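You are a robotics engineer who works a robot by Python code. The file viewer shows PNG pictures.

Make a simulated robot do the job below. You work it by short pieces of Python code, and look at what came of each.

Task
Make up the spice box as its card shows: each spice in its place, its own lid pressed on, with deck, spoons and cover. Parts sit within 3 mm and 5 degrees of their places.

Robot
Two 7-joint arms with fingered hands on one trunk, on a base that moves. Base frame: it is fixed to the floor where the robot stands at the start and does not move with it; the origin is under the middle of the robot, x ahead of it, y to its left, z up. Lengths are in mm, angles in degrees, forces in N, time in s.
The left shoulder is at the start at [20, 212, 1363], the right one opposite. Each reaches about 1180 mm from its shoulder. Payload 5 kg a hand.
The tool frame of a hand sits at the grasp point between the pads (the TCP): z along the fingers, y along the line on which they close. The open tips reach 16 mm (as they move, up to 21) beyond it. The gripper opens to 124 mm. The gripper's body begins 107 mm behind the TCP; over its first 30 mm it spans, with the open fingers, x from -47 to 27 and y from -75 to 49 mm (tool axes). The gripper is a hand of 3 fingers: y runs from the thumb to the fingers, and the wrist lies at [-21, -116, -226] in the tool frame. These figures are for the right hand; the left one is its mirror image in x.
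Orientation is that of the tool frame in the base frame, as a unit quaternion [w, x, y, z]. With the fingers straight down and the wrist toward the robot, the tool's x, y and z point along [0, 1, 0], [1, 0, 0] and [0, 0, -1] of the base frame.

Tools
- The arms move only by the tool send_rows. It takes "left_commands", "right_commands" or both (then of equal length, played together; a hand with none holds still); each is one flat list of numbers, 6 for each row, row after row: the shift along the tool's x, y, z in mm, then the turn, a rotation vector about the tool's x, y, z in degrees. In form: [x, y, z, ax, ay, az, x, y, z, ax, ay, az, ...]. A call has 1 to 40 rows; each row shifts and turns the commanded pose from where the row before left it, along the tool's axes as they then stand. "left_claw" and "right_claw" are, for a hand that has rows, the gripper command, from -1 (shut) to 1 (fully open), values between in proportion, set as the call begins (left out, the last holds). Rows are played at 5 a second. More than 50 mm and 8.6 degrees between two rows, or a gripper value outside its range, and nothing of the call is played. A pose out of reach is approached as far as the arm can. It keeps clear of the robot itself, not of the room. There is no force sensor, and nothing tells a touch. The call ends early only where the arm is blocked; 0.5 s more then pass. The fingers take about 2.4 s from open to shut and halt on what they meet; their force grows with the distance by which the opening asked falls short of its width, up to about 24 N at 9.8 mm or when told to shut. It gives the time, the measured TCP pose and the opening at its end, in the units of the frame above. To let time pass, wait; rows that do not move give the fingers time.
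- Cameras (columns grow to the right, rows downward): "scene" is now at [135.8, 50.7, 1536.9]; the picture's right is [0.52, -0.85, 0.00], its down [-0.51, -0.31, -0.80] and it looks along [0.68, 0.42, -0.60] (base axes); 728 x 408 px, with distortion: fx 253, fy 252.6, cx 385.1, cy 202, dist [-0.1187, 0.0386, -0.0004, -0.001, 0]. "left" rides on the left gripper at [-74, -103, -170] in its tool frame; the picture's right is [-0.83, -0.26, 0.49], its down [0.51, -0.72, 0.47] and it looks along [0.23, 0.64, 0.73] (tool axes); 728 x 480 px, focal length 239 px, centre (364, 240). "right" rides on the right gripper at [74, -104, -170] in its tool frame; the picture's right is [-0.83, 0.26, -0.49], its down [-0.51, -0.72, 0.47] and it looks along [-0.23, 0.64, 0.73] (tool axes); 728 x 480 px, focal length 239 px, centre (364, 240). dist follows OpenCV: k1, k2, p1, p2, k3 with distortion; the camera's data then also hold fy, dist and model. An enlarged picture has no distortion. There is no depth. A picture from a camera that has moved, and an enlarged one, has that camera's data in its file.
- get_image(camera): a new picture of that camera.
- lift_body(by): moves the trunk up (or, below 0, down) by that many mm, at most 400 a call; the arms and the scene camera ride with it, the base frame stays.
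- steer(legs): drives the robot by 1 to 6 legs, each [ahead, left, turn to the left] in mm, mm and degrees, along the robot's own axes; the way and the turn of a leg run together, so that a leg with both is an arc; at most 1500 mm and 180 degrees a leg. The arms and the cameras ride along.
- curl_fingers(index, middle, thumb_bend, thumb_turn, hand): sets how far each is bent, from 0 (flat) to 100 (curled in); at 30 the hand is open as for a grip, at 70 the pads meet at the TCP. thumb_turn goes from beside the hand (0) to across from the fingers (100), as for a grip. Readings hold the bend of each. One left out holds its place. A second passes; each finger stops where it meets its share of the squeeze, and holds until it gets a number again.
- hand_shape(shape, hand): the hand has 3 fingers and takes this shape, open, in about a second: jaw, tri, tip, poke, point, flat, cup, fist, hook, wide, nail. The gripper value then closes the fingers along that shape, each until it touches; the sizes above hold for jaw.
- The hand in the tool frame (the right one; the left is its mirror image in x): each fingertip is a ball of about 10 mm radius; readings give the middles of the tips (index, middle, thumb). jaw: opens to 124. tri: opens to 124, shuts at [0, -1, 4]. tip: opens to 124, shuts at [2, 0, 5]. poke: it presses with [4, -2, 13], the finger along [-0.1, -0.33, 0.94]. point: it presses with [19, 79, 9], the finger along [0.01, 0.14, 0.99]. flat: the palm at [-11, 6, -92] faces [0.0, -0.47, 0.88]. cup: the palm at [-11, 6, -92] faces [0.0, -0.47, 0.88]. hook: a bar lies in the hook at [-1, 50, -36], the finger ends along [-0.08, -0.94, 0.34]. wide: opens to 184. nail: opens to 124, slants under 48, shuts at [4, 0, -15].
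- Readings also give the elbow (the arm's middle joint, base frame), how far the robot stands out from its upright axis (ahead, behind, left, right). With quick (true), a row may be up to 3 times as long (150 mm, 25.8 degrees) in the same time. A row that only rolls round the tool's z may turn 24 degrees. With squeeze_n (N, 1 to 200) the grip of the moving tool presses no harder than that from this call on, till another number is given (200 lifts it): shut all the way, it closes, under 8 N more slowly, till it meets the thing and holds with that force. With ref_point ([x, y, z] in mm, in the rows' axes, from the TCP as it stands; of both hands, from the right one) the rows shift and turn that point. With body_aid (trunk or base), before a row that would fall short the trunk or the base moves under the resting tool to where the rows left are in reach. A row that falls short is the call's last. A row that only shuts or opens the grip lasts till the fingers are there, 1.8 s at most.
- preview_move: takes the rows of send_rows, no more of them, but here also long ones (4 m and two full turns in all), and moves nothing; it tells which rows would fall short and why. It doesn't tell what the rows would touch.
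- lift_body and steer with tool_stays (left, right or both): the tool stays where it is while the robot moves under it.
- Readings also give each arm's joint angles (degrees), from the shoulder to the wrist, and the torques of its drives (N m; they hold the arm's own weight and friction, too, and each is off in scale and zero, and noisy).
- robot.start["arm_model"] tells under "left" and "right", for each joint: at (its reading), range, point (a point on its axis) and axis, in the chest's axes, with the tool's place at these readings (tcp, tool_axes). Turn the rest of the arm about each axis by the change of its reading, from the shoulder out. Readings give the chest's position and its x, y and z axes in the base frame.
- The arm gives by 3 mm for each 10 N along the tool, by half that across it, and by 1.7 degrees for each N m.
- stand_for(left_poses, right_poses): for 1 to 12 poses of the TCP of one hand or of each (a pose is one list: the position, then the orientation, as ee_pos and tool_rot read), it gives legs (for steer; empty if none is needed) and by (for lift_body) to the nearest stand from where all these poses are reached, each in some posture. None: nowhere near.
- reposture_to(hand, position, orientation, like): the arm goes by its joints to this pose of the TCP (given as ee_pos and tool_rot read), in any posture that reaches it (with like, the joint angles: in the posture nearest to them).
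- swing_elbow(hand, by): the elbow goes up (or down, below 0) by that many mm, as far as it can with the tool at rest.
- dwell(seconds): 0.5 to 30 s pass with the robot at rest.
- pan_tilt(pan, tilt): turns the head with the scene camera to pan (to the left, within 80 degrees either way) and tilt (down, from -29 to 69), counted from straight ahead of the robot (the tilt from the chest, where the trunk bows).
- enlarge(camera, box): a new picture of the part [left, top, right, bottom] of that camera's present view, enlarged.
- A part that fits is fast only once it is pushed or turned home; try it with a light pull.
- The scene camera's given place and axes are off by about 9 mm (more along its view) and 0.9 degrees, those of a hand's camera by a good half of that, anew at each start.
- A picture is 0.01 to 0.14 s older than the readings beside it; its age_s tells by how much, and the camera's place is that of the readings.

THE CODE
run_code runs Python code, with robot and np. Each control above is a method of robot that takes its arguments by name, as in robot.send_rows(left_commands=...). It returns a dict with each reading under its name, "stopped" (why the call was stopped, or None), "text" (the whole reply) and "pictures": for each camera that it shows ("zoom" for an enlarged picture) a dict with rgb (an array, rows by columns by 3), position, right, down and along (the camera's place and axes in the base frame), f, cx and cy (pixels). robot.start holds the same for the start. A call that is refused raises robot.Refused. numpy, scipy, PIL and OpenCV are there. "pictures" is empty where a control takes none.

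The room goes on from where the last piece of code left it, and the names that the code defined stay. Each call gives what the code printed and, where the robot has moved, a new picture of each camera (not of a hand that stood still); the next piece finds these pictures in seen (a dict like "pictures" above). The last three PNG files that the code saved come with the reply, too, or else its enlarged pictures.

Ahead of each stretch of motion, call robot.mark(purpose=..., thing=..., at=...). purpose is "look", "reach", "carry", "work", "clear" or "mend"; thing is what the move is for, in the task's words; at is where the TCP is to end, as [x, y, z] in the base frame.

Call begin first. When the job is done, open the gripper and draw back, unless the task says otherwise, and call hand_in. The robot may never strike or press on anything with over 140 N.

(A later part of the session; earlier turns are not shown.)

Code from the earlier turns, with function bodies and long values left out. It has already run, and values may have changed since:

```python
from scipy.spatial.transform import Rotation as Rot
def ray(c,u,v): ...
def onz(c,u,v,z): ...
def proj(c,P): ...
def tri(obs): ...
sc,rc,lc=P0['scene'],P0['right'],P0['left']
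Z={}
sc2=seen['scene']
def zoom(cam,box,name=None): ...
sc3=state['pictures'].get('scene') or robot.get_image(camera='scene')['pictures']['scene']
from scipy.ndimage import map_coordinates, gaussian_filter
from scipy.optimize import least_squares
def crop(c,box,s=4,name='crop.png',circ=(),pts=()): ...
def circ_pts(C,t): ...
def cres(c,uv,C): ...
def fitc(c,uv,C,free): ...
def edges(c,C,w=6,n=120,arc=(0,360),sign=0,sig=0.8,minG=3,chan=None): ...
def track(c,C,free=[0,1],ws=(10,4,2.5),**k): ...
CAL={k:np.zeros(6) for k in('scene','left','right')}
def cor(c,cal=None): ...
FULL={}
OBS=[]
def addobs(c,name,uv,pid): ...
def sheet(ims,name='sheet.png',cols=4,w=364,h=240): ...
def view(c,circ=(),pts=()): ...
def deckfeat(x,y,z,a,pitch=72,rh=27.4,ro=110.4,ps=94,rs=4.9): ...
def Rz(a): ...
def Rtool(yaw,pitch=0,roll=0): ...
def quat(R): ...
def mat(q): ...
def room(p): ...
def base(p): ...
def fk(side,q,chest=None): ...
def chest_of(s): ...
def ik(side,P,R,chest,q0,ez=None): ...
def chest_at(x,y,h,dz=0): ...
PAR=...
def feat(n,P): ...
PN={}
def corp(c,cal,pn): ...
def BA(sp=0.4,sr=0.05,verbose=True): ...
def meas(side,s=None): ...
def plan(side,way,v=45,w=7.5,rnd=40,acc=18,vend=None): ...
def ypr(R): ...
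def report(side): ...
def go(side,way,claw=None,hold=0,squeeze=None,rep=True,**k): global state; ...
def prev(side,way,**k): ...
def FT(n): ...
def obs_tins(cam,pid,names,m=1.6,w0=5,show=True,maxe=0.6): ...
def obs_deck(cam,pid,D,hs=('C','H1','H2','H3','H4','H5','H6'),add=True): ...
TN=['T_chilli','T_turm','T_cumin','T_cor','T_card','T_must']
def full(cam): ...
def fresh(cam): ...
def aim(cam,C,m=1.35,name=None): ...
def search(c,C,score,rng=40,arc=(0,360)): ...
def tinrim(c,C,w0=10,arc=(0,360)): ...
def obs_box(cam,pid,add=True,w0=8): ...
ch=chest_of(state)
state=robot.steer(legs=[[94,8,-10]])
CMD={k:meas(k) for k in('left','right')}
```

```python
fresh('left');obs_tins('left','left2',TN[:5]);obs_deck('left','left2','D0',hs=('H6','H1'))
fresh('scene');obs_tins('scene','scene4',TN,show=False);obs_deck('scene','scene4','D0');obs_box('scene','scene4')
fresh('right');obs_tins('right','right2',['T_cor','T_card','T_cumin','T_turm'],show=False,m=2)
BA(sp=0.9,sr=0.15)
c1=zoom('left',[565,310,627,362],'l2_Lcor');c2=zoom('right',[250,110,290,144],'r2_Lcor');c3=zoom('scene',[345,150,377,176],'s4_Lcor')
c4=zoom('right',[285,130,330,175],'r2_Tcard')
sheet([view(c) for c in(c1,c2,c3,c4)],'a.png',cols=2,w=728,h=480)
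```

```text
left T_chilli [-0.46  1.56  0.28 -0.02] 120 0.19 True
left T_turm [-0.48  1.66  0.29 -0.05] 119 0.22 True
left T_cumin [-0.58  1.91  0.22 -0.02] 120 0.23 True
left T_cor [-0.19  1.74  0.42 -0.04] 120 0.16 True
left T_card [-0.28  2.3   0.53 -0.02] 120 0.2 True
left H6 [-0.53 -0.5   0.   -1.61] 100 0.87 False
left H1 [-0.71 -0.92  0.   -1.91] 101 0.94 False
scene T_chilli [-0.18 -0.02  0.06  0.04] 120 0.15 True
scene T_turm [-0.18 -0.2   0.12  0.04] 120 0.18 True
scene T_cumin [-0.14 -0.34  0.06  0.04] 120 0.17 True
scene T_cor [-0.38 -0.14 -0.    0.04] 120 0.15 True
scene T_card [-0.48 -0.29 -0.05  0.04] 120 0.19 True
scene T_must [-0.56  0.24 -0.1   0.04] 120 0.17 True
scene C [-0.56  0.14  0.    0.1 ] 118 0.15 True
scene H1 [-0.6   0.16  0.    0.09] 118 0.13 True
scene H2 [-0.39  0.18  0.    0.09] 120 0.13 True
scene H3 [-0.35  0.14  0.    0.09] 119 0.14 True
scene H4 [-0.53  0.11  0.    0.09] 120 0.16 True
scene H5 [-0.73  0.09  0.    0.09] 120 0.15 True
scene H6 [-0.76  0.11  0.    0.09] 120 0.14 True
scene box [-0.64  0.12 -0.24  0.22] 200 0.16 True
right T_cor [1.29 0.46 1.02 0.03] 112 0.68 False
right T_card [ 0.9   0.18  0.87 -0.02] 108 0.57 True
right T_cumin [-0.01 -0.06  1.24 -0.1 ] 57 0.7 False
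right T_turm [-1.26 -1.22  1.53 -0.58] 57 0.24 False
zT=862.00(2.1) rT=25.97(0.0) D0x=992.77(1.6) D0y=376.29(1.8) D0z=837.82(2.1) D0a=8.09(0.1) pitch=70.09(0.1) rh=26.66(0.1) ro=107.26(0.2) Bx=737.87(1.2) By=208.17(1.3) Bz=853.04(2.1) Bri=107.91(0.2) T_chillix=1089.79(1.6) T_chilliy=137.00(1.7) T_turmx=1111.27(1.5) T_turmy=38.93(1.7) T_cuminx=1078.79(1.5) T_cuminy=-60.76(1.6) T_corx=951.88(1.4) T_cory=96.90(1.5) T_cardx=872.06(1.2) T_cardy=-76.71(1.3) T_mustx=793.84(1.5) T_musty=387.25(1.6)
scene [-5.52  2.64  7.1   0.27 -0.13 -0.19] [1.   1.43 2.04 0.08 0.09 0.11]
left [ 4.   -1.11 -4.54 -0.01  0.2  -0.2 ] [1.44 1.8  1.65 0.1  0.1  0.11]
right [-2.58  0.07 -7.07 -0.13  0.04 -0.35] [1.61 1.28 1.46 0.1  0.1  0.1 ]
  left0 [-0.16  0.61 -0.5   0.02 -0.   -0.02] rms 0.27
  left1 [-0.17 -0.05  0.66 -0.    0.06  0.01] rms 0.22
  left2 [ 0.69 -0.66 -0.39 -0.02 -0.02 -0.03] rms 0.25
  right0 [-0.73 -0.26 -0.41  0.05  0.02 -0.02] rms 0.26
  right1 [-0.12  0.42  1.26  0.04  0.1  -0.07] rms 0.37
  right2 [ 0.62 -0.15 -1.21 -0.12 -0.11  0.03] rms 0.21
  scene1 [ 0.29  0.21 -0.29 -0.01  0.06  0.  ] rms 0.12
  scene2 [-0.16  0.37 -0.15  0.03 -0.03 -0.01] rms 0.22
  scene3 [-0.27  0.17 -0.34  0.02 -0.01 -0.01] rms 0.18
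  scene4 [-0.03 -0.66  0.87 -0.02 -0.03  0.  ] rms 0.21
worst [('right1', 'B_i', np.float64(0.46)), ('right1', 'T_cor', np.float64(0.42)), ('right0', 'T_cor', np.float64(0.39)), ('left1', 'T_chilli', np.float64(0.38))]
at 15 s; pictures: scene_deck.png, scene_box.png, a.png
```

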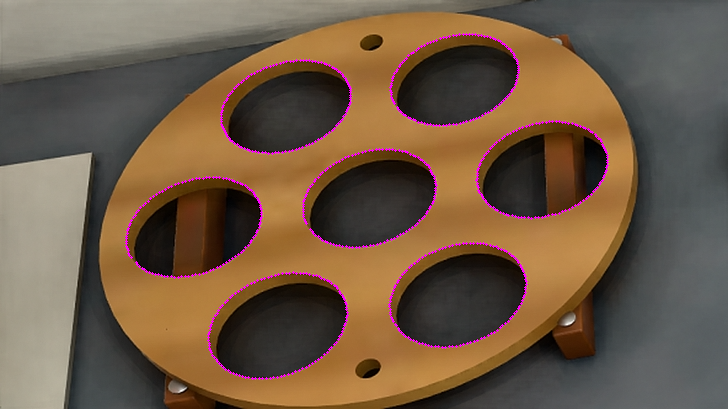

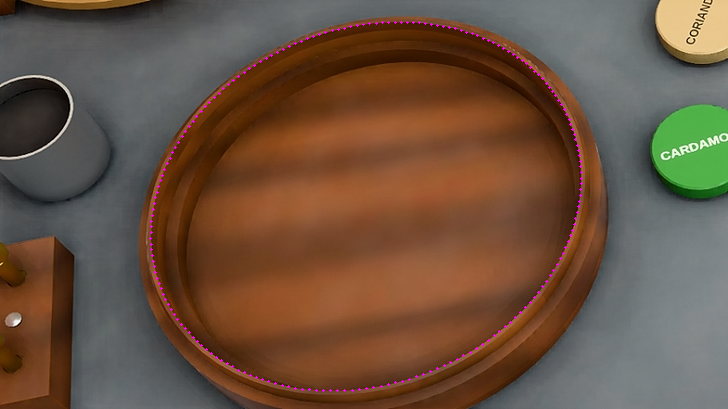

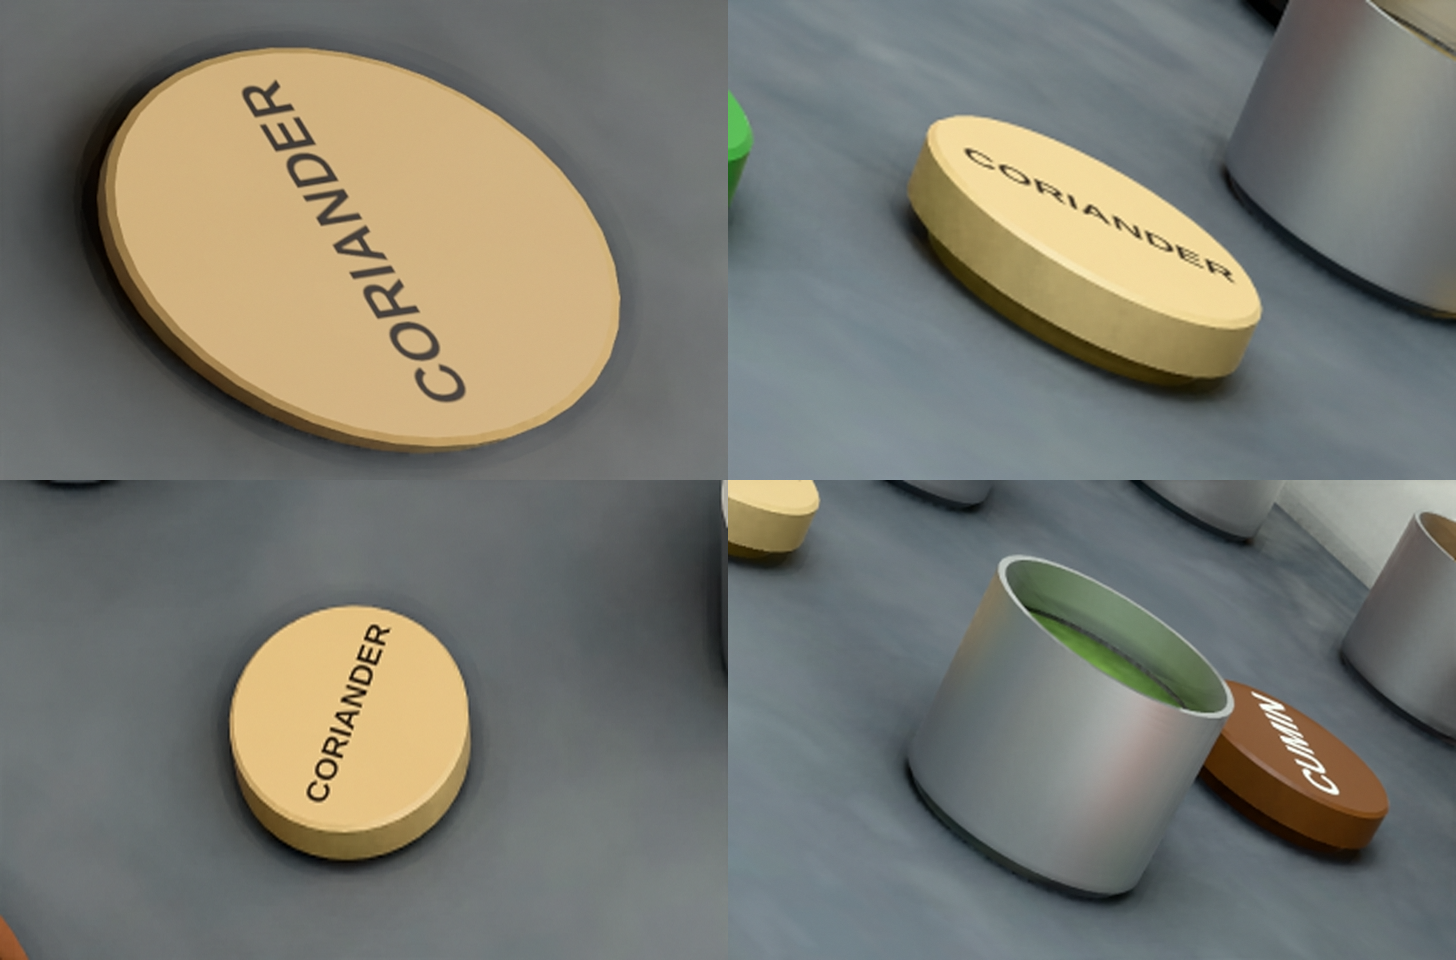

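```python
def cp(c,pid): return corp(c,CAL,PN.get(pid,np.zeros(6)))
def joint(views,C,free):
    C=np.array(C,float)
    def f(p):
        D=C.copy();D[free]=p;return np.concatenate([cres(c,uv,D) for c,uv in views])
    s=least_squares(f,C[free],loss='soft_l1');C[free]=s.x;return C,np.sqrt(np.mean(s.fun**2))
a=cp(Z['l2_Lcor'],'left2');b=cp(Z['r2_Lcor'],'right2');s4=cp(Z['s4_Lcor'],'scene4');k=409/480
va=(a,[(300,48),(620,300),(430,446),(106,185),(500,130),(160,85),(220,371)])
vb=(b,[(200,132),(533,312),(480,328),(300,264),(230,196)])
C,e=joint([va,vb],[853,35,830,27],[0,1,2,3]);print('lid outer top',C,e)
print('flat top',fitc(a,[(300,55),(612,300),(430,437),(115,185)],C+[0,0,1,-1],[3]))
print('cap bottom',fitc(b,[(180,192),(300,312),(490,378),(400,360)],C-[0,0,9,0],[2]))
print('plug bottom',fitc(b,[(205,252),(300,333),(440,386),(380,374)],C-[0,0,14,3],[2,3]))
b2=cp(Z['r1_Lturm'],'right1')
Ct,e=fitc(b2,[(199,145),(544,305),(490,348),(300,280),(232,215)],[728,-130,C[2],C[3]],[0,1]);print('Lturm',Ct,e)
print('cap bottom',fitc(b2,[(172,195),(300,338),(440,395),(220,280)],Ct-[0,0,9,0],[2]))
print('plug bottom',fitc(b2,[(200,270),(280,350),(370,390),(240,318)],Ct-[0,0,14,3],[2,3]))
t=cp(Z['r2_Tcard'],'right2');T=FT('T_card')
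print('tin side bottom',fitc(t,[(180,280),(250,358),(380,413),(310,393)],T-[0,0,40,0],[2]))
print('tin foot',fitc(t,[(195,322),(260,378),(360,418),(310,403)],T-[0,0,43,1.5],[2]))
print('tin inner',track(cp(Z['r0_Tcard'],'right0'),T-[0,0,0,1.5],[0,1,3],ws=(4,2),sign=-1)[0]-T)
bx=cp(Z['r0_box'],'right0');B=FT('B_i');print(B)
print('lip inner bottom',fitc(bx,np.array([(380,71),(200,82)])/2,B-[0,0,8,0],[2]))
print('ledge at wall',fitc(bx,np.array([(380,104),(200,116),(600,117)])/2,B-[0,0,18,0],[2]))
bl=cp(Z['l0_box2'],'left0')
print('ledge inner',joint([(bx,np.array([(400,123),(200,137),(600,134)])/2),(bl,np.array([(660,131),(254,470),(1110,500),(1050,320)])/2)],B-[0,0,18,6],[2,3]))
print('floor',joint([(bx,np.array([(440,160),(200,180),(700,185)])/2),(bl,np.array([(660,150),(263,470),(1101,500)])/2)],B-[0,0,28,6],[2,3]))
print('shoulder',joint([(bx,np.array([(380,888),(800,823),(1168,450)])/2),(bl,np.array([(760,922),(1205,520),(196,480)])/2)],B-[0,0,8,-10],[2,3]))
Cs=joint([(bx,np.array([(380,888),(800,823),(1168,450)])/2),(bl,np.array([(760,922),(1205,520),(196,480)])/2)],B-[0,0,8,-10],[2,3])[0]
print('box bottom',fitc(bx,np.array([(400,946),(800,885),(100,920)])/2,Cs-[0,0,25,0],[2]))
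d=cp(Z['r0_deck'],'right0');print('deck underside',fitc(d,[(500,378),(300,346),(600,356)],FT('D0_O')-[0,0,5,0],[2]),FT('D0_O'))
```

```text
lid outer top [853.3   35.27 829.14  26.99] 4.499752120142305
flat top (array([853.3 ,  35.27, 830.14,  26.  ]), np.float64(0.8364746954356286))
cap bottom (array([853.3 ,  35.27, 820.87,  26.99]), np.float64(0.7292094963043528))
plug bottom (array([853.3 ,  35.27, 815.9 ,  22.23]), np.float64(0.9611544066762593))
Lturm [ 722.05 -125.49  829.14   26.99] 0.7573346499877173
cap bottom (array([ 722.05, -125.49,  820.64,   26.99]), np.float64(3.284723631505235))
plug bottom (array([ 722.05, -125.49,  815.75,   22.89]), np.float64(0.4195589967414996))
tin side bottom (array([872.06, -76.71, 818.88,  25.97]), np.float64(0.4393089619511495))
tin foot (array([872.06, -76.71, 816.06,  24.47]), np.float64(0.7548064606835029))
tin inner [ 0.    0.16  0.   -1.59]
[737.87 208.17 853.04 107.91]
lip inner bottom (array([737.87, 208.17, 845.1 , 107.91]), np.float64(0.4792611699834322))
ledge at wall (array([737.87, 208.17, 835.74, 107.91]), np.float64(0.637992194369674))
ledge inner (array([737.87, 208.17, 835.77, 102.01]), np.float64(1.1867974785008981))
floor (array([737.87, 208.17, 824.38, 101.72]), np.float64(0.6120792843538714))
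shoulder (array([737.87, 208.17, 845.69, 117.03]), np.float64(0.7784504927097837))
box bottom (array([737.87, 208.17, 818.68, 117.03]), np.float64(2.194895500365177))
deck underside (array([992.77, 376.29, 831.9 , 107.26]), np.float64(0.620871373592787)) [992.77 376.29 837.82 107.26]
at 15 s; pictures: none, as the robot has not moved
```

```python
L2=cp(FULL['left'],'left2');S4=cp(FULL['scene'],'scene4');R2=cp(FULL['right'],'right2')
for k,v in (('scene',sc),('left',lc),('right',rc)): v['cam']=k
sc3['cam']='scene';sc2['cam']='scene'
rcard=cp(Z['r1_card'],'right1')
for n,o in dict(cardTR=[(rcard,700,170),(L2,168,411)],cardBR=[(cp(Z['s2_card'],'scene2'),555,362),(S4,222,176)],cardTL=[(S4,0,95),(cor(sc3),524,235)],cardBL=[(cor(lc),219,385)][:0]+[(cor(sc),322,135),(cor(sc3),524,235)],
  shelfcorner=[(R2,396,68),(S4,438,103)],shelftop=[(R2,410,45),(S4,436,91)],tableBR=[(L2,492,166),(S4,397,96)],tableFR=[(R2,219,192),(S4,436,216)],post=[(L2,516,175),(S4,403,108)]).items():
    P,e=tri(o);print(n,P,room(P).round(),e)
print('wall foot',[room(onz(L2,*p,816)).round() for p in[(420,240),(300,357),(460,198)]])
print({n:room(FT(n)[:3]).round() for n in TN})
```

```text
cardTR [1003.17  500.62 1079.84] [1063.  356. 1080.] [0.69 0.69]
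cardBR [818.55 464.41 860.52] [875. 346. 861.] [5.22 5.22]
cardTL [ 980.6   953.84 1065.84] [1104.  808. 1066.] [3.62 3.62]
cardBL [1115.2  1080.16  993.38] [1255.  914.  993.] [2.28 2.28]
shelfcorner [ 847.92 -180.71 1063.68] [ 815. -297. 1064.] [1.4 1.4]
shelftop [ 855.28 -173.23 1096.84] [ 823. -291. 1097.] [3.85 3.85]
tableBR [1213.98 -125.31  791.51] [1185. -293.  792.] [3.15 3.15]
tableFR [ 652.53 -182.43  809.62] [ 621. -271.  810.] [0.19 0.19]
post [1167.14 -146.49  768.17] [1135. -308.  768.] [2.03 2.03]
wall foot [array([1159.,  -40.,  816.]), array([1161.,  342.,  816.]), array([1164., -171.,  816.])]
{'T_chilli': array([1098.,  -16.,  862.]), 'T_turm': array([1106., -116.,  862.]), 'T_cumin': array([1060., -210.,  862.]), 'T_cor': array([956., -37., 862.]), 'T_card': array([ 853., -197.,  862.]), 'T_must': array([840., 273., 862.])}
at 15 s; pictures: none, as the robot has not moved
```

```python
print('wall at floor',[room(onz(R2,*p,0)).round() for p in[(163,174),(230,253),(280,312)]])
Rd=Rtool(-23.4)
Pd=np.array([PAR['D0x'],PAR['D0y'],841.5])-Rd@[1.9,-2.6,0]
way=[(Pd+[-5,-15,110],Rd),(Pd+[0,0,35],Rd)]
prev('left',way)
robot.mark(purpose='reach',thing='deck',at=[float(x) for x in Pd])
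go('left',way)
```

```text
wall at floor [array([1164.,  798.,    0.]), array([1163.,  154.,    0.]), array([1163., -259.,    0.])]
8 every row is in reach
left fingertips at the last pose, as now bent (base frame): [[1056.0, 336.0, 872.0], [1067.0, 359.0, 871.0], [929.0, 401.0, 874.0]]
t=16.9 stopped=None left P=[994.  374.5 872. ] ypr=[-23.41  -0.09  -0.35] meas-cmd=[-0.4   0.99 -4.5 ] w=124.0 elbow(room)=[ 540.  482. 1082.] q=[29.2, 51.9, -15.8, 88.4, 57.6, -57.7, -5.9]
  tips [[-8.6, 70.5, 3.8], [16.1, 72.1, 5.4], [0.4, -71.6, 2.0]] chest [224.7, 5.4, 1366.5]
at 17 s; pictures: scene, left
```

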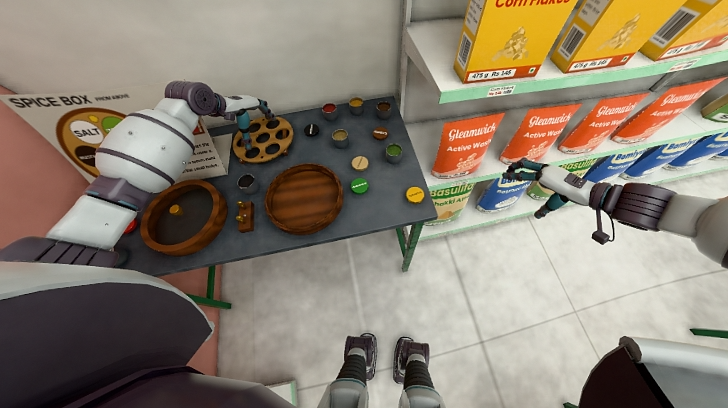

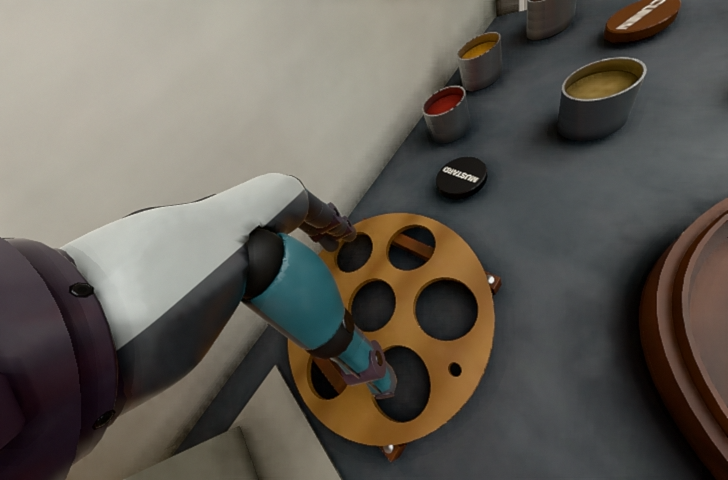

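```python
r=robot.get_image(camera='left');print(r.keys(),r['text'])
c=fresh('left');P,R=meas('left');print(R.T@(c['position']-P))
obs_deck('left','left3','D0',hs=('C','H4','H5'));obs_tins('left','left3',['T_chilli','T_turm','T_cor'])
BA(sp=0.9,sr=0.15)
print(fk('left',state['left_joint angles'],chest_of(state))[0])
c=zoom('scene',[225,90,305,170],'s_fing')
```

```text
dict_keys(['stopped', 'text', 'taken', 'pictures']) taken
[ -74.61 -102.46 -171.18]
left C [ 0.6  -0.39  0.   -0.  ] 77 0.21 True
left H4 [ 0.73 -0.56  0.    0.02] 114 0.18 True
left H5 [-0.42 -0.59  0.   -0.62] 83 0.83 False
left T_chilli [ 0.37 -0.16  0.66  0.01] 118 0.26 True
left T_turm [ 0.39 -0.12  0.69 -0.02] 93 0.3 True
left T_cor [ 0.39 -0.02  0.57 -0.02] 120 0.25 True
zT=862.09(2.0) rT=25.96(0.0) D0x=992.59(1.4) D0y=376.07(1.5) D0z=837.93(2.0) D0a=8.09(0.1) pitch=70.07(0.1) rh=26.65(0.0) ro=107.23(0.2) Bx=737.75(1.1) By=208.01(1.2) Bz=853.12(2.0) Bri=107.88(0.2) T_chillix=1089.59(1.4) T_chilliy=136.84(1.5) T_turmx=1111.07(1.3) T_turmy=38.80(1.5) T_cuminx=1078.58(1.3) T_cuminy=-60.88(1.4) T_corx=951.70(1.2) T_cory=96.76(1.3) T_cardx=871.89(1.1) T_cardy=-76.80(1.1) T_mustx=793.71(1.3) T_musty=387.03(1.4)
scene [-5.46  2.74  7.18  0.27 -0.13 -0.18] [0.97 1.37 2.   0.08 0.09 0.11]
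left [ 4.15 -1.02 -4.65 -0.02  0.22 -0.2 ] [1.35 1.68 1.61 0.09 0.08 0.1 ]
right [-2.59  0.1  -7.15 -0.13  0.04 -0.35] [1.55 1.27 1.42 0.1  0.1  0.1 ]
  left0 [-0.12  0.53 -0.47  0.03 -0.02 -0.02] rms 0.27
  left1 [-0.12 -0.1   0.66  0.01  0.04  0.01] rms 0.22
  left2 [ 0.77 -0.73 -0.44 -0.   -0.04 -0.04] rms 0.25
  left3 [-0.16  0.22  0.01 -0.05  0.07  0.01] rms 0.25
  right0 [-0.72 -0.16 -0.39  0.05  0.02 -0.02] rms 0.26
  right1 [-0.14  0.35  1.25  0.04  0.1  -0.08] rms 0.37
  right2 [ 0.63 -0.18 -1.23 -0.12 -0.12  0.03] rms 0.21
  scene1 [ 0.29  0.21 -0.33 -0.02  0.06  0.  ] rms 0.12
  scene2 [-0.17  0.35 -0.12  0.04 -0.03 -0.  ] rms 0.23
  scene3 [-0.28  0.17 -0.33  0.02 -0.01 -0.01] rms 0.18
  scene4 [-0.02 -0.64  0.87 -0.02 -0.03  0.  ] rms 0.21
worst [('right1', 'B_i', np.float64(0.46)), ('right1', 'T_cor', np.float64(0.42)), ('right0', 'T_cor', np.float64(0.38)), ('scene2', 'T_must', np.float64(0.38))]
[995.26 374.22 872.83]
at 17 s; pictures: left_deck.png, left_tins.png
```

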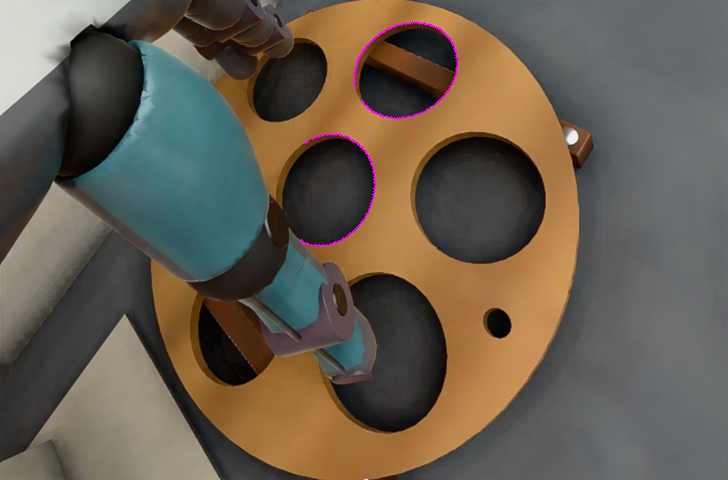

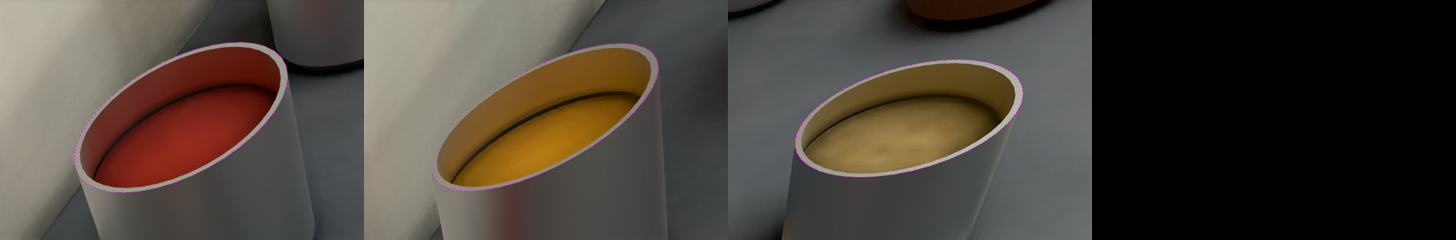

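```python
def tips(side='left',s=None):
    s=s or state;P,R=meas(side,s);return P+np.array(s[side+'_fingertips'])@R.T
def ballpts(c,T,r=10):
    out=[]
    for p in T:
        d=p-c['position'];d/=np.linalg.norm(d);a=np.cross(d,[0,0,1]);a/=np.linalg.norm(a);b=np.cross(d,a);t=np.linspace(0,6.28,50)
        out+=list(proj(c,p+r*(np.cos(t)[:,None]*a+np.sin(t)[:,None]*b)))
    return out
T=tips();ims=[]
for cam,pid,box in(('left','left3',[295,190,385,270]),('left','left3',[330,335,420,410]),('scene','scene4',[232,95,292,150]),('right','right2',None)):
    if box is None:
        q=proj(cp(fresh(cam),pid),T);box=[q[:,0].min()-15,max(q[:,1].min()-25,0),q[:,0].max()+15,q[:,1].max()+15]
    c=cp(zoom(cam,box),pid);ims.append(view(c,pts=ballpts(c,T)))
sheet(ims,'a.png',cols=2,w=728,h=480)
```

```text
at 17 s; pictures: a.png
```

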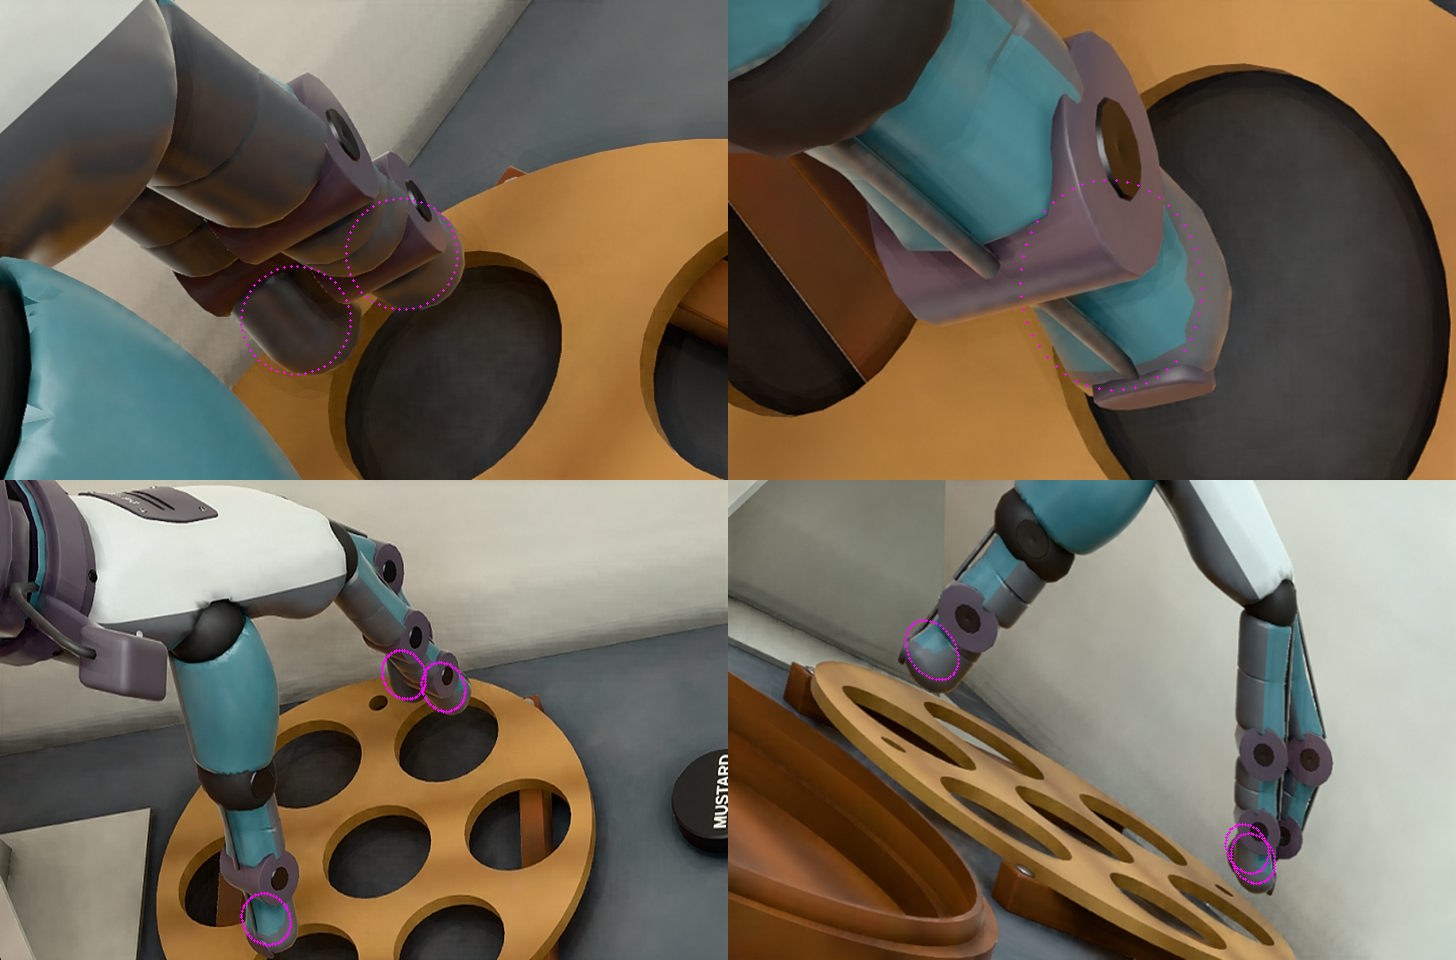

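```python
def sync(side='left',rot=True):
    P,R=meas(side);CMD[side]=(P,R if rot else CMD[side][1])
sync()
Pd=np.array([PAR['D0x'],PAR['D0y'],842.5])-Rd@[1.9,-2.6,0]
go('left',[(Pd,Rd)],v=15,acc=8)
```

```text
t=17.9 stopped=None left P=[995.  373.4 845.1] ypr=[-23.26   0.19   0.29] meas-cmd=[0.78 0.11 2.6 ] w=124.0 elbow(room)=[ 536.  477. 1077.] q=[28.3, 50.6, -16.5, 86.8, 56.1, -55.2, -6.7]
  tips [[-8.6, 70.5, 3.8], [16.1, 72.1, 5.4], [0.4, -71.6, 2.0]] chest [224.8, 5.3, 1366.4]
at 18 s; pictures: scene, left
```

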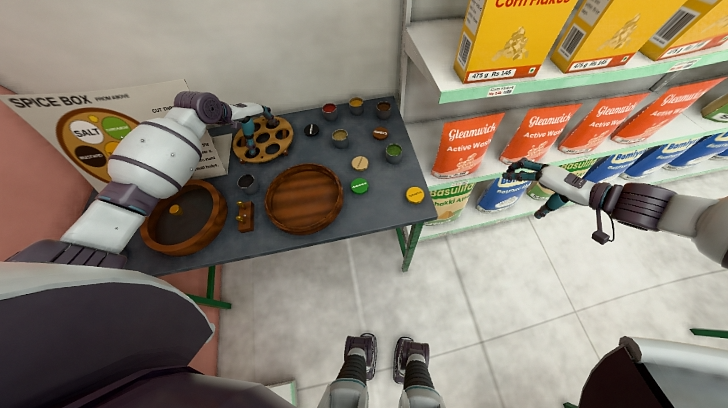

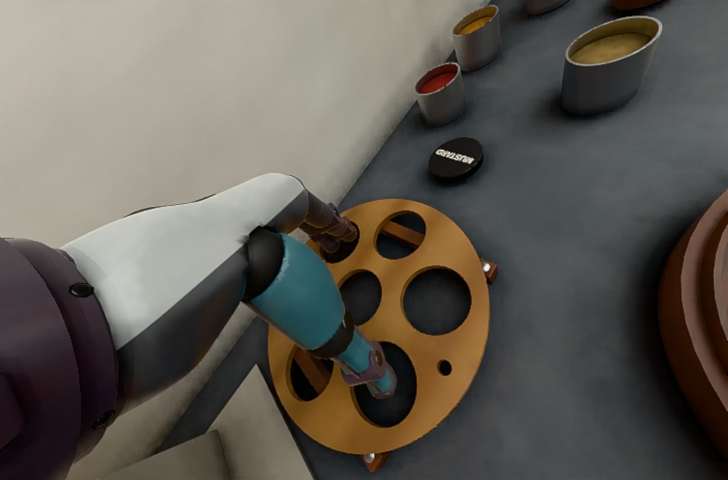

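```python
sync()
go('left',[(Pd,Rd)],v=15,acc=8)
go('left',[],claw=-1,hold=1,squeeze=16)
ims=[]
fresh('left')
for cam,pid,box in(('left','left3',[295,190,385,270]),('scene','scene4',[232,105,296,168]),('right','right2',[200,35,290,105])):
    c=cp(zoom(cam,box),pid);ims.append(view(c,pts=ballpts(c,tips())))
sheet(ims,'a.png',cols=2,w=728,h=480)
```

```text
t=18.5 stopped=None left P=[993.4 372.2 842.5] ypr=[-23.41  -0.19   0.13] meas-cmd=[-0.82 -1.09  0.  ] w=124.0 elbow(room)=[ 541.  473. 1076.] q=[28.5, 50.5, -16.7, 86.5, 56.3, -55.6, -6.8]
  tips [[-8.6, 70.5, 3.8], [16.1, 72.1, 5.4], [0.4, -71.6, 2.0]] chest [224.9, 5.2, 1366.4]
t=20.4 stopped=None left P=[993.3 372.3 842.8] ypr=[-23.41  -0.22   0.28] meas-cmd=[-0.92 -0.99  0.3 ] w=86.8 elbow(room)=[ 541.  473. 1076.] q=[28.5, 50.5, -16.7, 86.5, 56.2, -55.6, -6.8]
  tips [[-7.8, 51.8, 4.6], [15.1, 51.5, 5.3], [-0.2, -53.1, 4.1]] chest [224.7, 5.3, 1366.4]
at 20 s; pictures: scene, left, a.png
```

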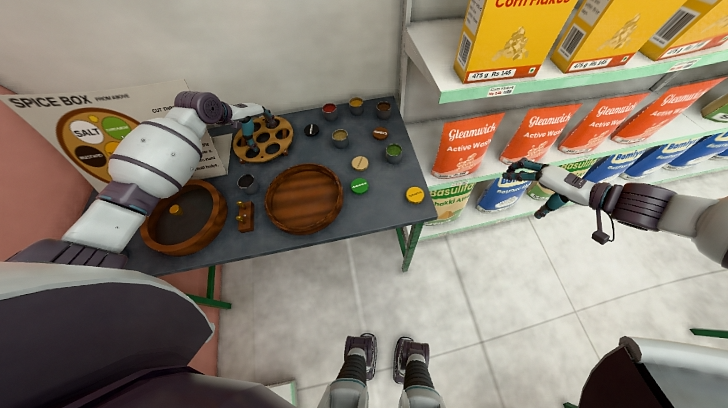

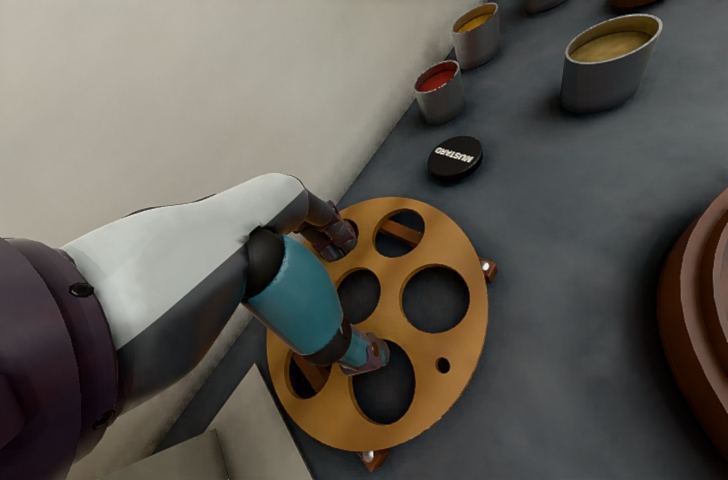

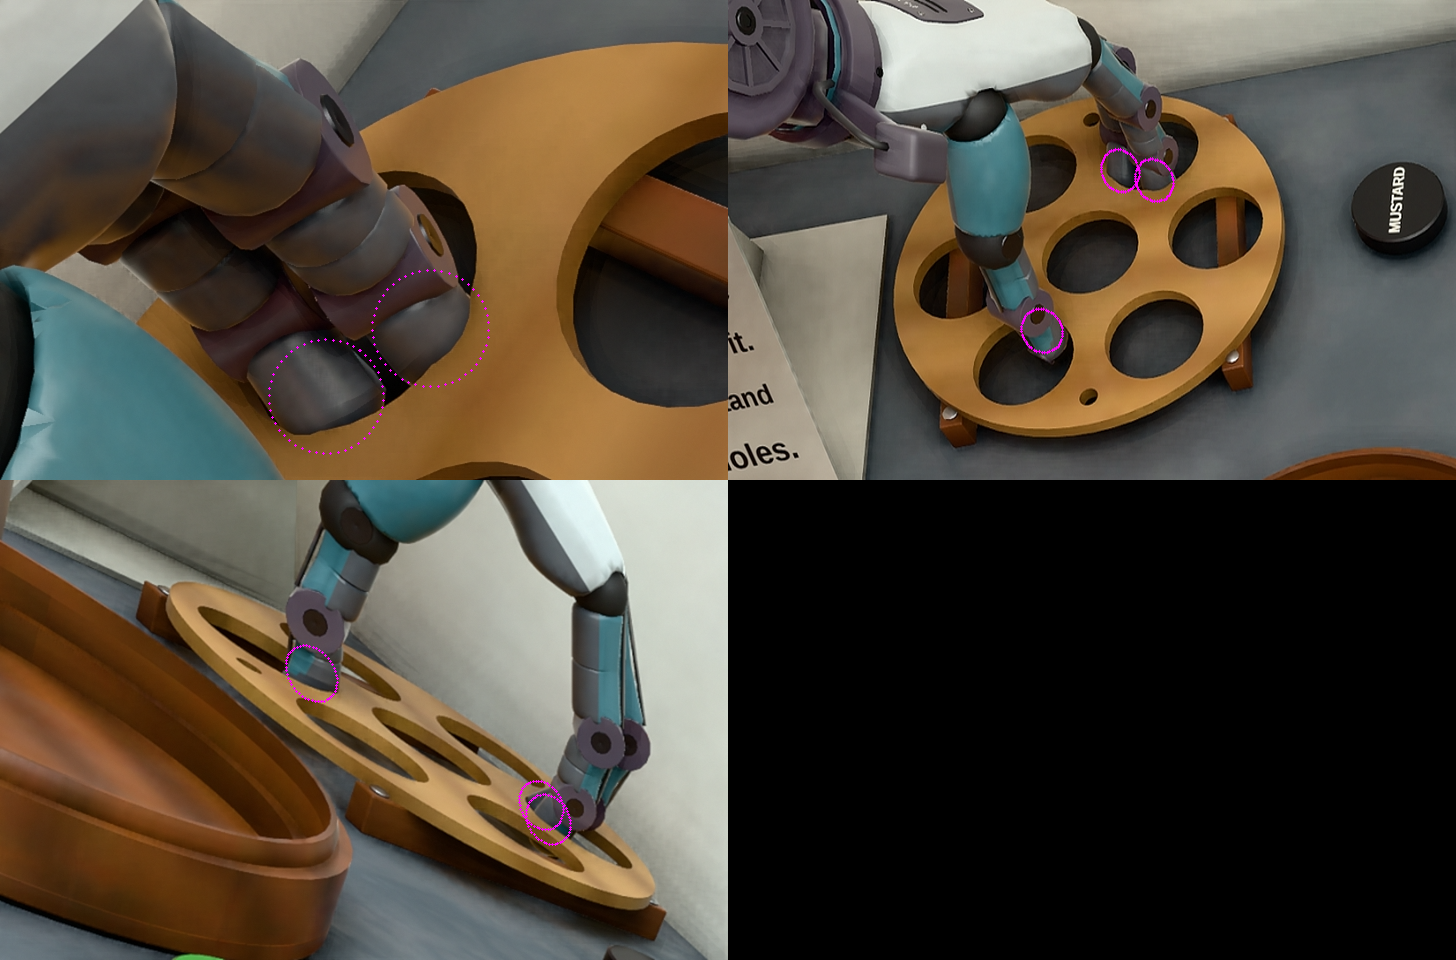

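```python
def edges(c,C,w=6,n=120,arc=(0,360),sign=0,sig=0.8,minG=3,chan=None,first=0):
    "edge points near circle C; first=+1: outermost clear edge, -1: innermost"
    key=('blur',sig)
    if key not in c: c[key]=gaussian_filter(c['rgb'].astype(float),(sig,sig,0))
    img=c[key]
    t=np.radians(np.linspace(arc[0],arc[1],n,endpoint=False))
    q=proj(c,circ_pts(C,t));q2=proj(c,circ_pts(C,t+1e-3));tg=q2-q;tg/=np.linalg.norm(tg,axis=1)[:,None]
    nr=np.stack([tg[:,1],-tg[:,0]],1);qo=proj(c,circ_pts([C[0],C[1],C[2],C[3]+1],t));nr*=np.sign(((qo-q)*nr).sum(1))[:,None]
    s=np.arange(-w-1,w+1.01,0.25);out=[];H,W=img.shape[:2]
    L=q[:,None,None,:]+s[None,None,:,None]*nr[:,None,None,:]+np.array([-1,0,1.])[None,:,None,None]*tg[:,None,None,:]
    V=np.stack([map_coordinates(img[...,k],[L[...,1],L[...,0]],order=1).mean(1) for k in range(3)],-1)
    for p,nn,v,l in zip(q,nr,V,L):
        if l[...,0].min()<1 or l[...,1].min()<1 or l[...,0].max()>W-2 or l[...,1].max()>H-2: continue
        g=v[4:]-v[:-4]
        if chan is not None: G=-(g@np.array(chan,float))
        elif sign: G=-sign*g.mean(1)
        else: G=np.linalg.norm(g,axis=1)/1.7
        i=np.argmax(G)
        if first:
            pk=[j for j in range(3,len(G)-3) if G[j]>=G[j-3:j+4].max() and G[j]>max(minG,0.3*G[i])]
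            if not pk: continue
            i=pk[-1] if first>0 else pk[0]
        if G[i]<minG or i<2 or i>len(G)-3: continue
        a,b=max(i-4,0),min(i+5,len(G));ww=np.clip(G[a:b]-0.6*G[i],0,None)
        out.append(p+nn*(ww@s[2:-2][a:b])/ww.sum())
    return np.array(out).reshape(-1,2)
def inframe(c,P,R):
    d=dict(c);d['position']=R.T@(c['position']-P)
    for k in('right','down','along'): d[k]=R.T@c[k]
    return d
def addobs(c,name,uv,pid):
    OBS.append(({k:v for k,v in c.items() if k!='rgb' and not isinstance(k,tuple)},name,np.array(uv),pid))
def pose6(x): return np.array(x[:3]),Rot.from_euler('ZYX',[x[3],x[4],x[5]],degrees=True).as_matrix()
def deck6(cs,x,hs=('C','H3','H4','H5','H6','O'),ws=(9,4,2.5,2),free=range(6)):
    "pose x,y,z,yaw,pitch,roll of the deck's top face from pictures cs"
    x=np.array(x,float);f=deckfeat(0,0,0,0,PAR['pitch'],PAR['rh'],PAR['ro']);free=list(free)
    for c in cs: c[('blur',0.8)]=gaussian_filter(c['rgb'].astype(float),(.8,.8,0))
    for w in ws:
        E=[]
        for i,c in enumerate(cs):
            d=inframe(c,*pose6(x))
            for h in hs:
                uv=edges(d,f[h],w=w,n=240 if h=='O' else 80,chan=(1,.5,-.5) if h=='O' else (-1,-.5,.5),first=-1 if h=='O' else 1,minG=5)
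                if len(uv)>5: E.append((i,h,uv))
        def g(p):
            y=x.copy();y[free]=p;ds=[inframe(c,*pose6(y)) for c in cs];return np.concatenate([cres(ds[i],uv,f[h]) for i,h,uv in E])
        s=least_squares(g,x[free],loss='cauchy',f_scale=max(0.3,w/6));x[free]=s.x
    r=np.abs(s.fun);return x,E,(len(r),round(float(np.median(r)),2),round(float((r<0.6).mean()),2))
robot.mark(purpose='carry',thing='deck',at=[739,205,846])
go('left',[(CMD['left'][0]+[0,0,55],None)],v=20,acc=7)
P,R=meas('left');x0=[P[0]-1,P[1]+3,P[2]-5,8,0,0]
c=cor(aim('left',[*x0[:3],107],1.05));x,E,st=deck6([c],x0);print(x,st,'in tool',R.T@(x[:3]-P))
view(c,pts=np.concatenate([e[2] for e in E])).save('a.png')
```

```text
t=21.9 stopped=None left P=[994.4 371.1 898. ] ypr=[-23.41  -0.22   0.28] meas-cmd=[ 0.18 -2.19  0.5 ] w=86.1 elbow(room)=[ 545.  486. 1094.] q=[30.2, 52.9, -15.6, 90.4, 57.4, -60.0, -4.2]
  tips [[-7.8, 51.8, 4.6], [15.1, 51.5, 5.3], [-0.6, -52.8, 3.5]] chest [224.9, 5.3, 1366.4]
[993.8  375.97 893.92   8.     0.52  -0.89] (449, 0.12, 0.9) in tool [ 4.21 -2.47  4.11]
at 22 s; pictures: scene, left, a.png
```

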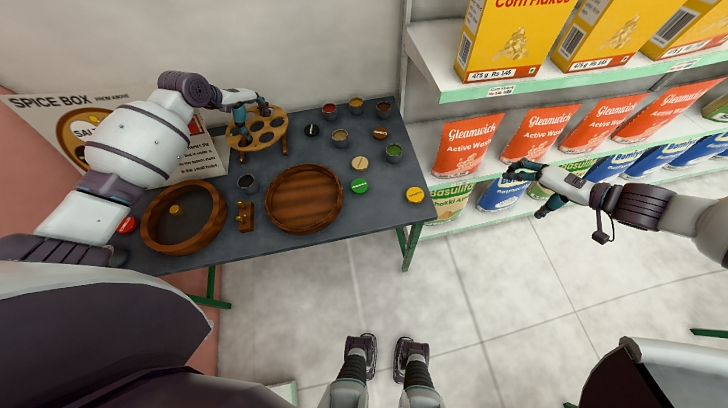

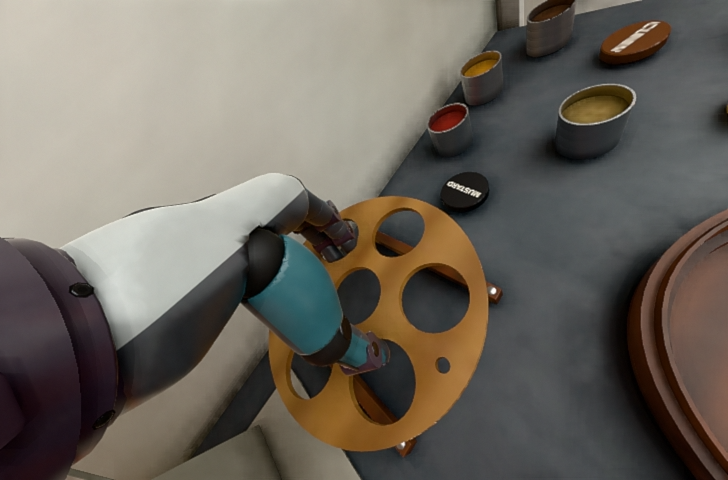

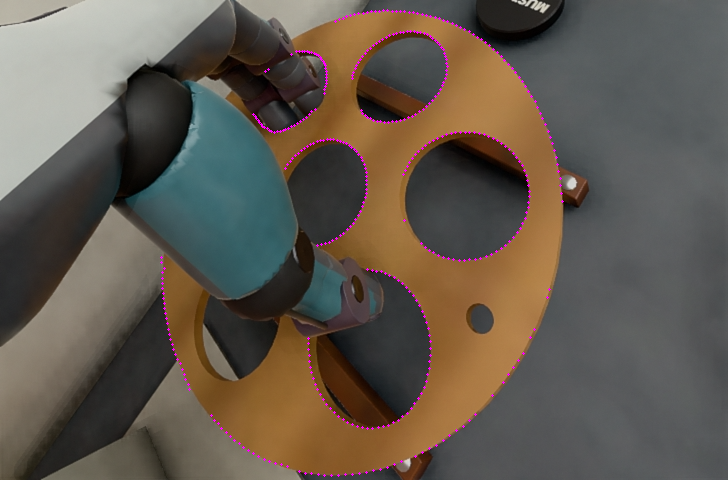

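```python
def target_for(objP,objR,newP,newR,side='left'):
    "commanded pose that takes the held thing from (objP,objR), as seen at the measured tool pose, to (newP,newR)"
    P,R=meas(side);dR=newR@objR.T
    Pn=np.array(newP)+dR@(P-objP)
    return CMD[side][0]+(Pn-P),dR@CMD[side][1]
sync(rot=False)
B=FT('B_i')
Pt,Rt=target_for(*pose6(x),[B[0],B[1],868],Rz(8.0))
print(Pt,ypr(Rt))
go('left',[(Pt+[25,16,32],Rt),(Pt+[0,0,22],Rt),(Pt,Rt)],v=42,vend=7)
P,R=meas('left');x0=[B[0],B[1],868,8,0,0]
c=cor(aim('left',[B[0],B[1],860,120],1.05,'l_deckbox'));xl,E,st=deck6([c],x0);print(xl,st,'in tool',R.T@(xl[:3]-P))
view(c,pts=np.concatenate([e[2] for e in E]),circ=[[B[0],B[1],845.7,117],[B[0],B[1],B[2],110.1]]).save('a.png')
c=cor(aim('scene',[B[0],B[1],855,125],1.05,'s_deckbox'));xs,E,st=deck6([c],x0,hs=('C','H3','H4','H5','H6','O'));print(xs,st)
view(c,pts=np.concatenate([e[2] for e in E]),circ=[[B[0],B[1],845.7,117],[B[0],B[1],B[2],110.1]]).save('b.png')
```

```text
[738.33 203.07 872.  ] [-23.41  -0.02   1.03]
t=24.7 stopped=None left P=[738.9 203.2 872.6] ypr=[-23.83  -0.17   0.79] meas-cmd=[0.57 0.13 0.6 ] w=85.4 elbow(room)=[ 409.  531. 1063.] q=[1.8, 52.6, -13.2, 130.8, 30.0, -65.0, 27.7]
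  tips [[-7.5, 50.6, 5.1], [15.1, 51.5, 5.3], [-0.6, -52.8, 3.5]] chest [225.5, 4.4, 1365.6]
[736.62 204.7  865.54   7.67   0.44  -0.16] (490, 0.12, 0.92) in tool [ 0.36 -2.67  7.07]
[737.16 204.68 865.02   7.64   0.45  -0.04] (519, 0.08, 0.95)
at 25 s; pictures: scene, left, a.png, b.png
```

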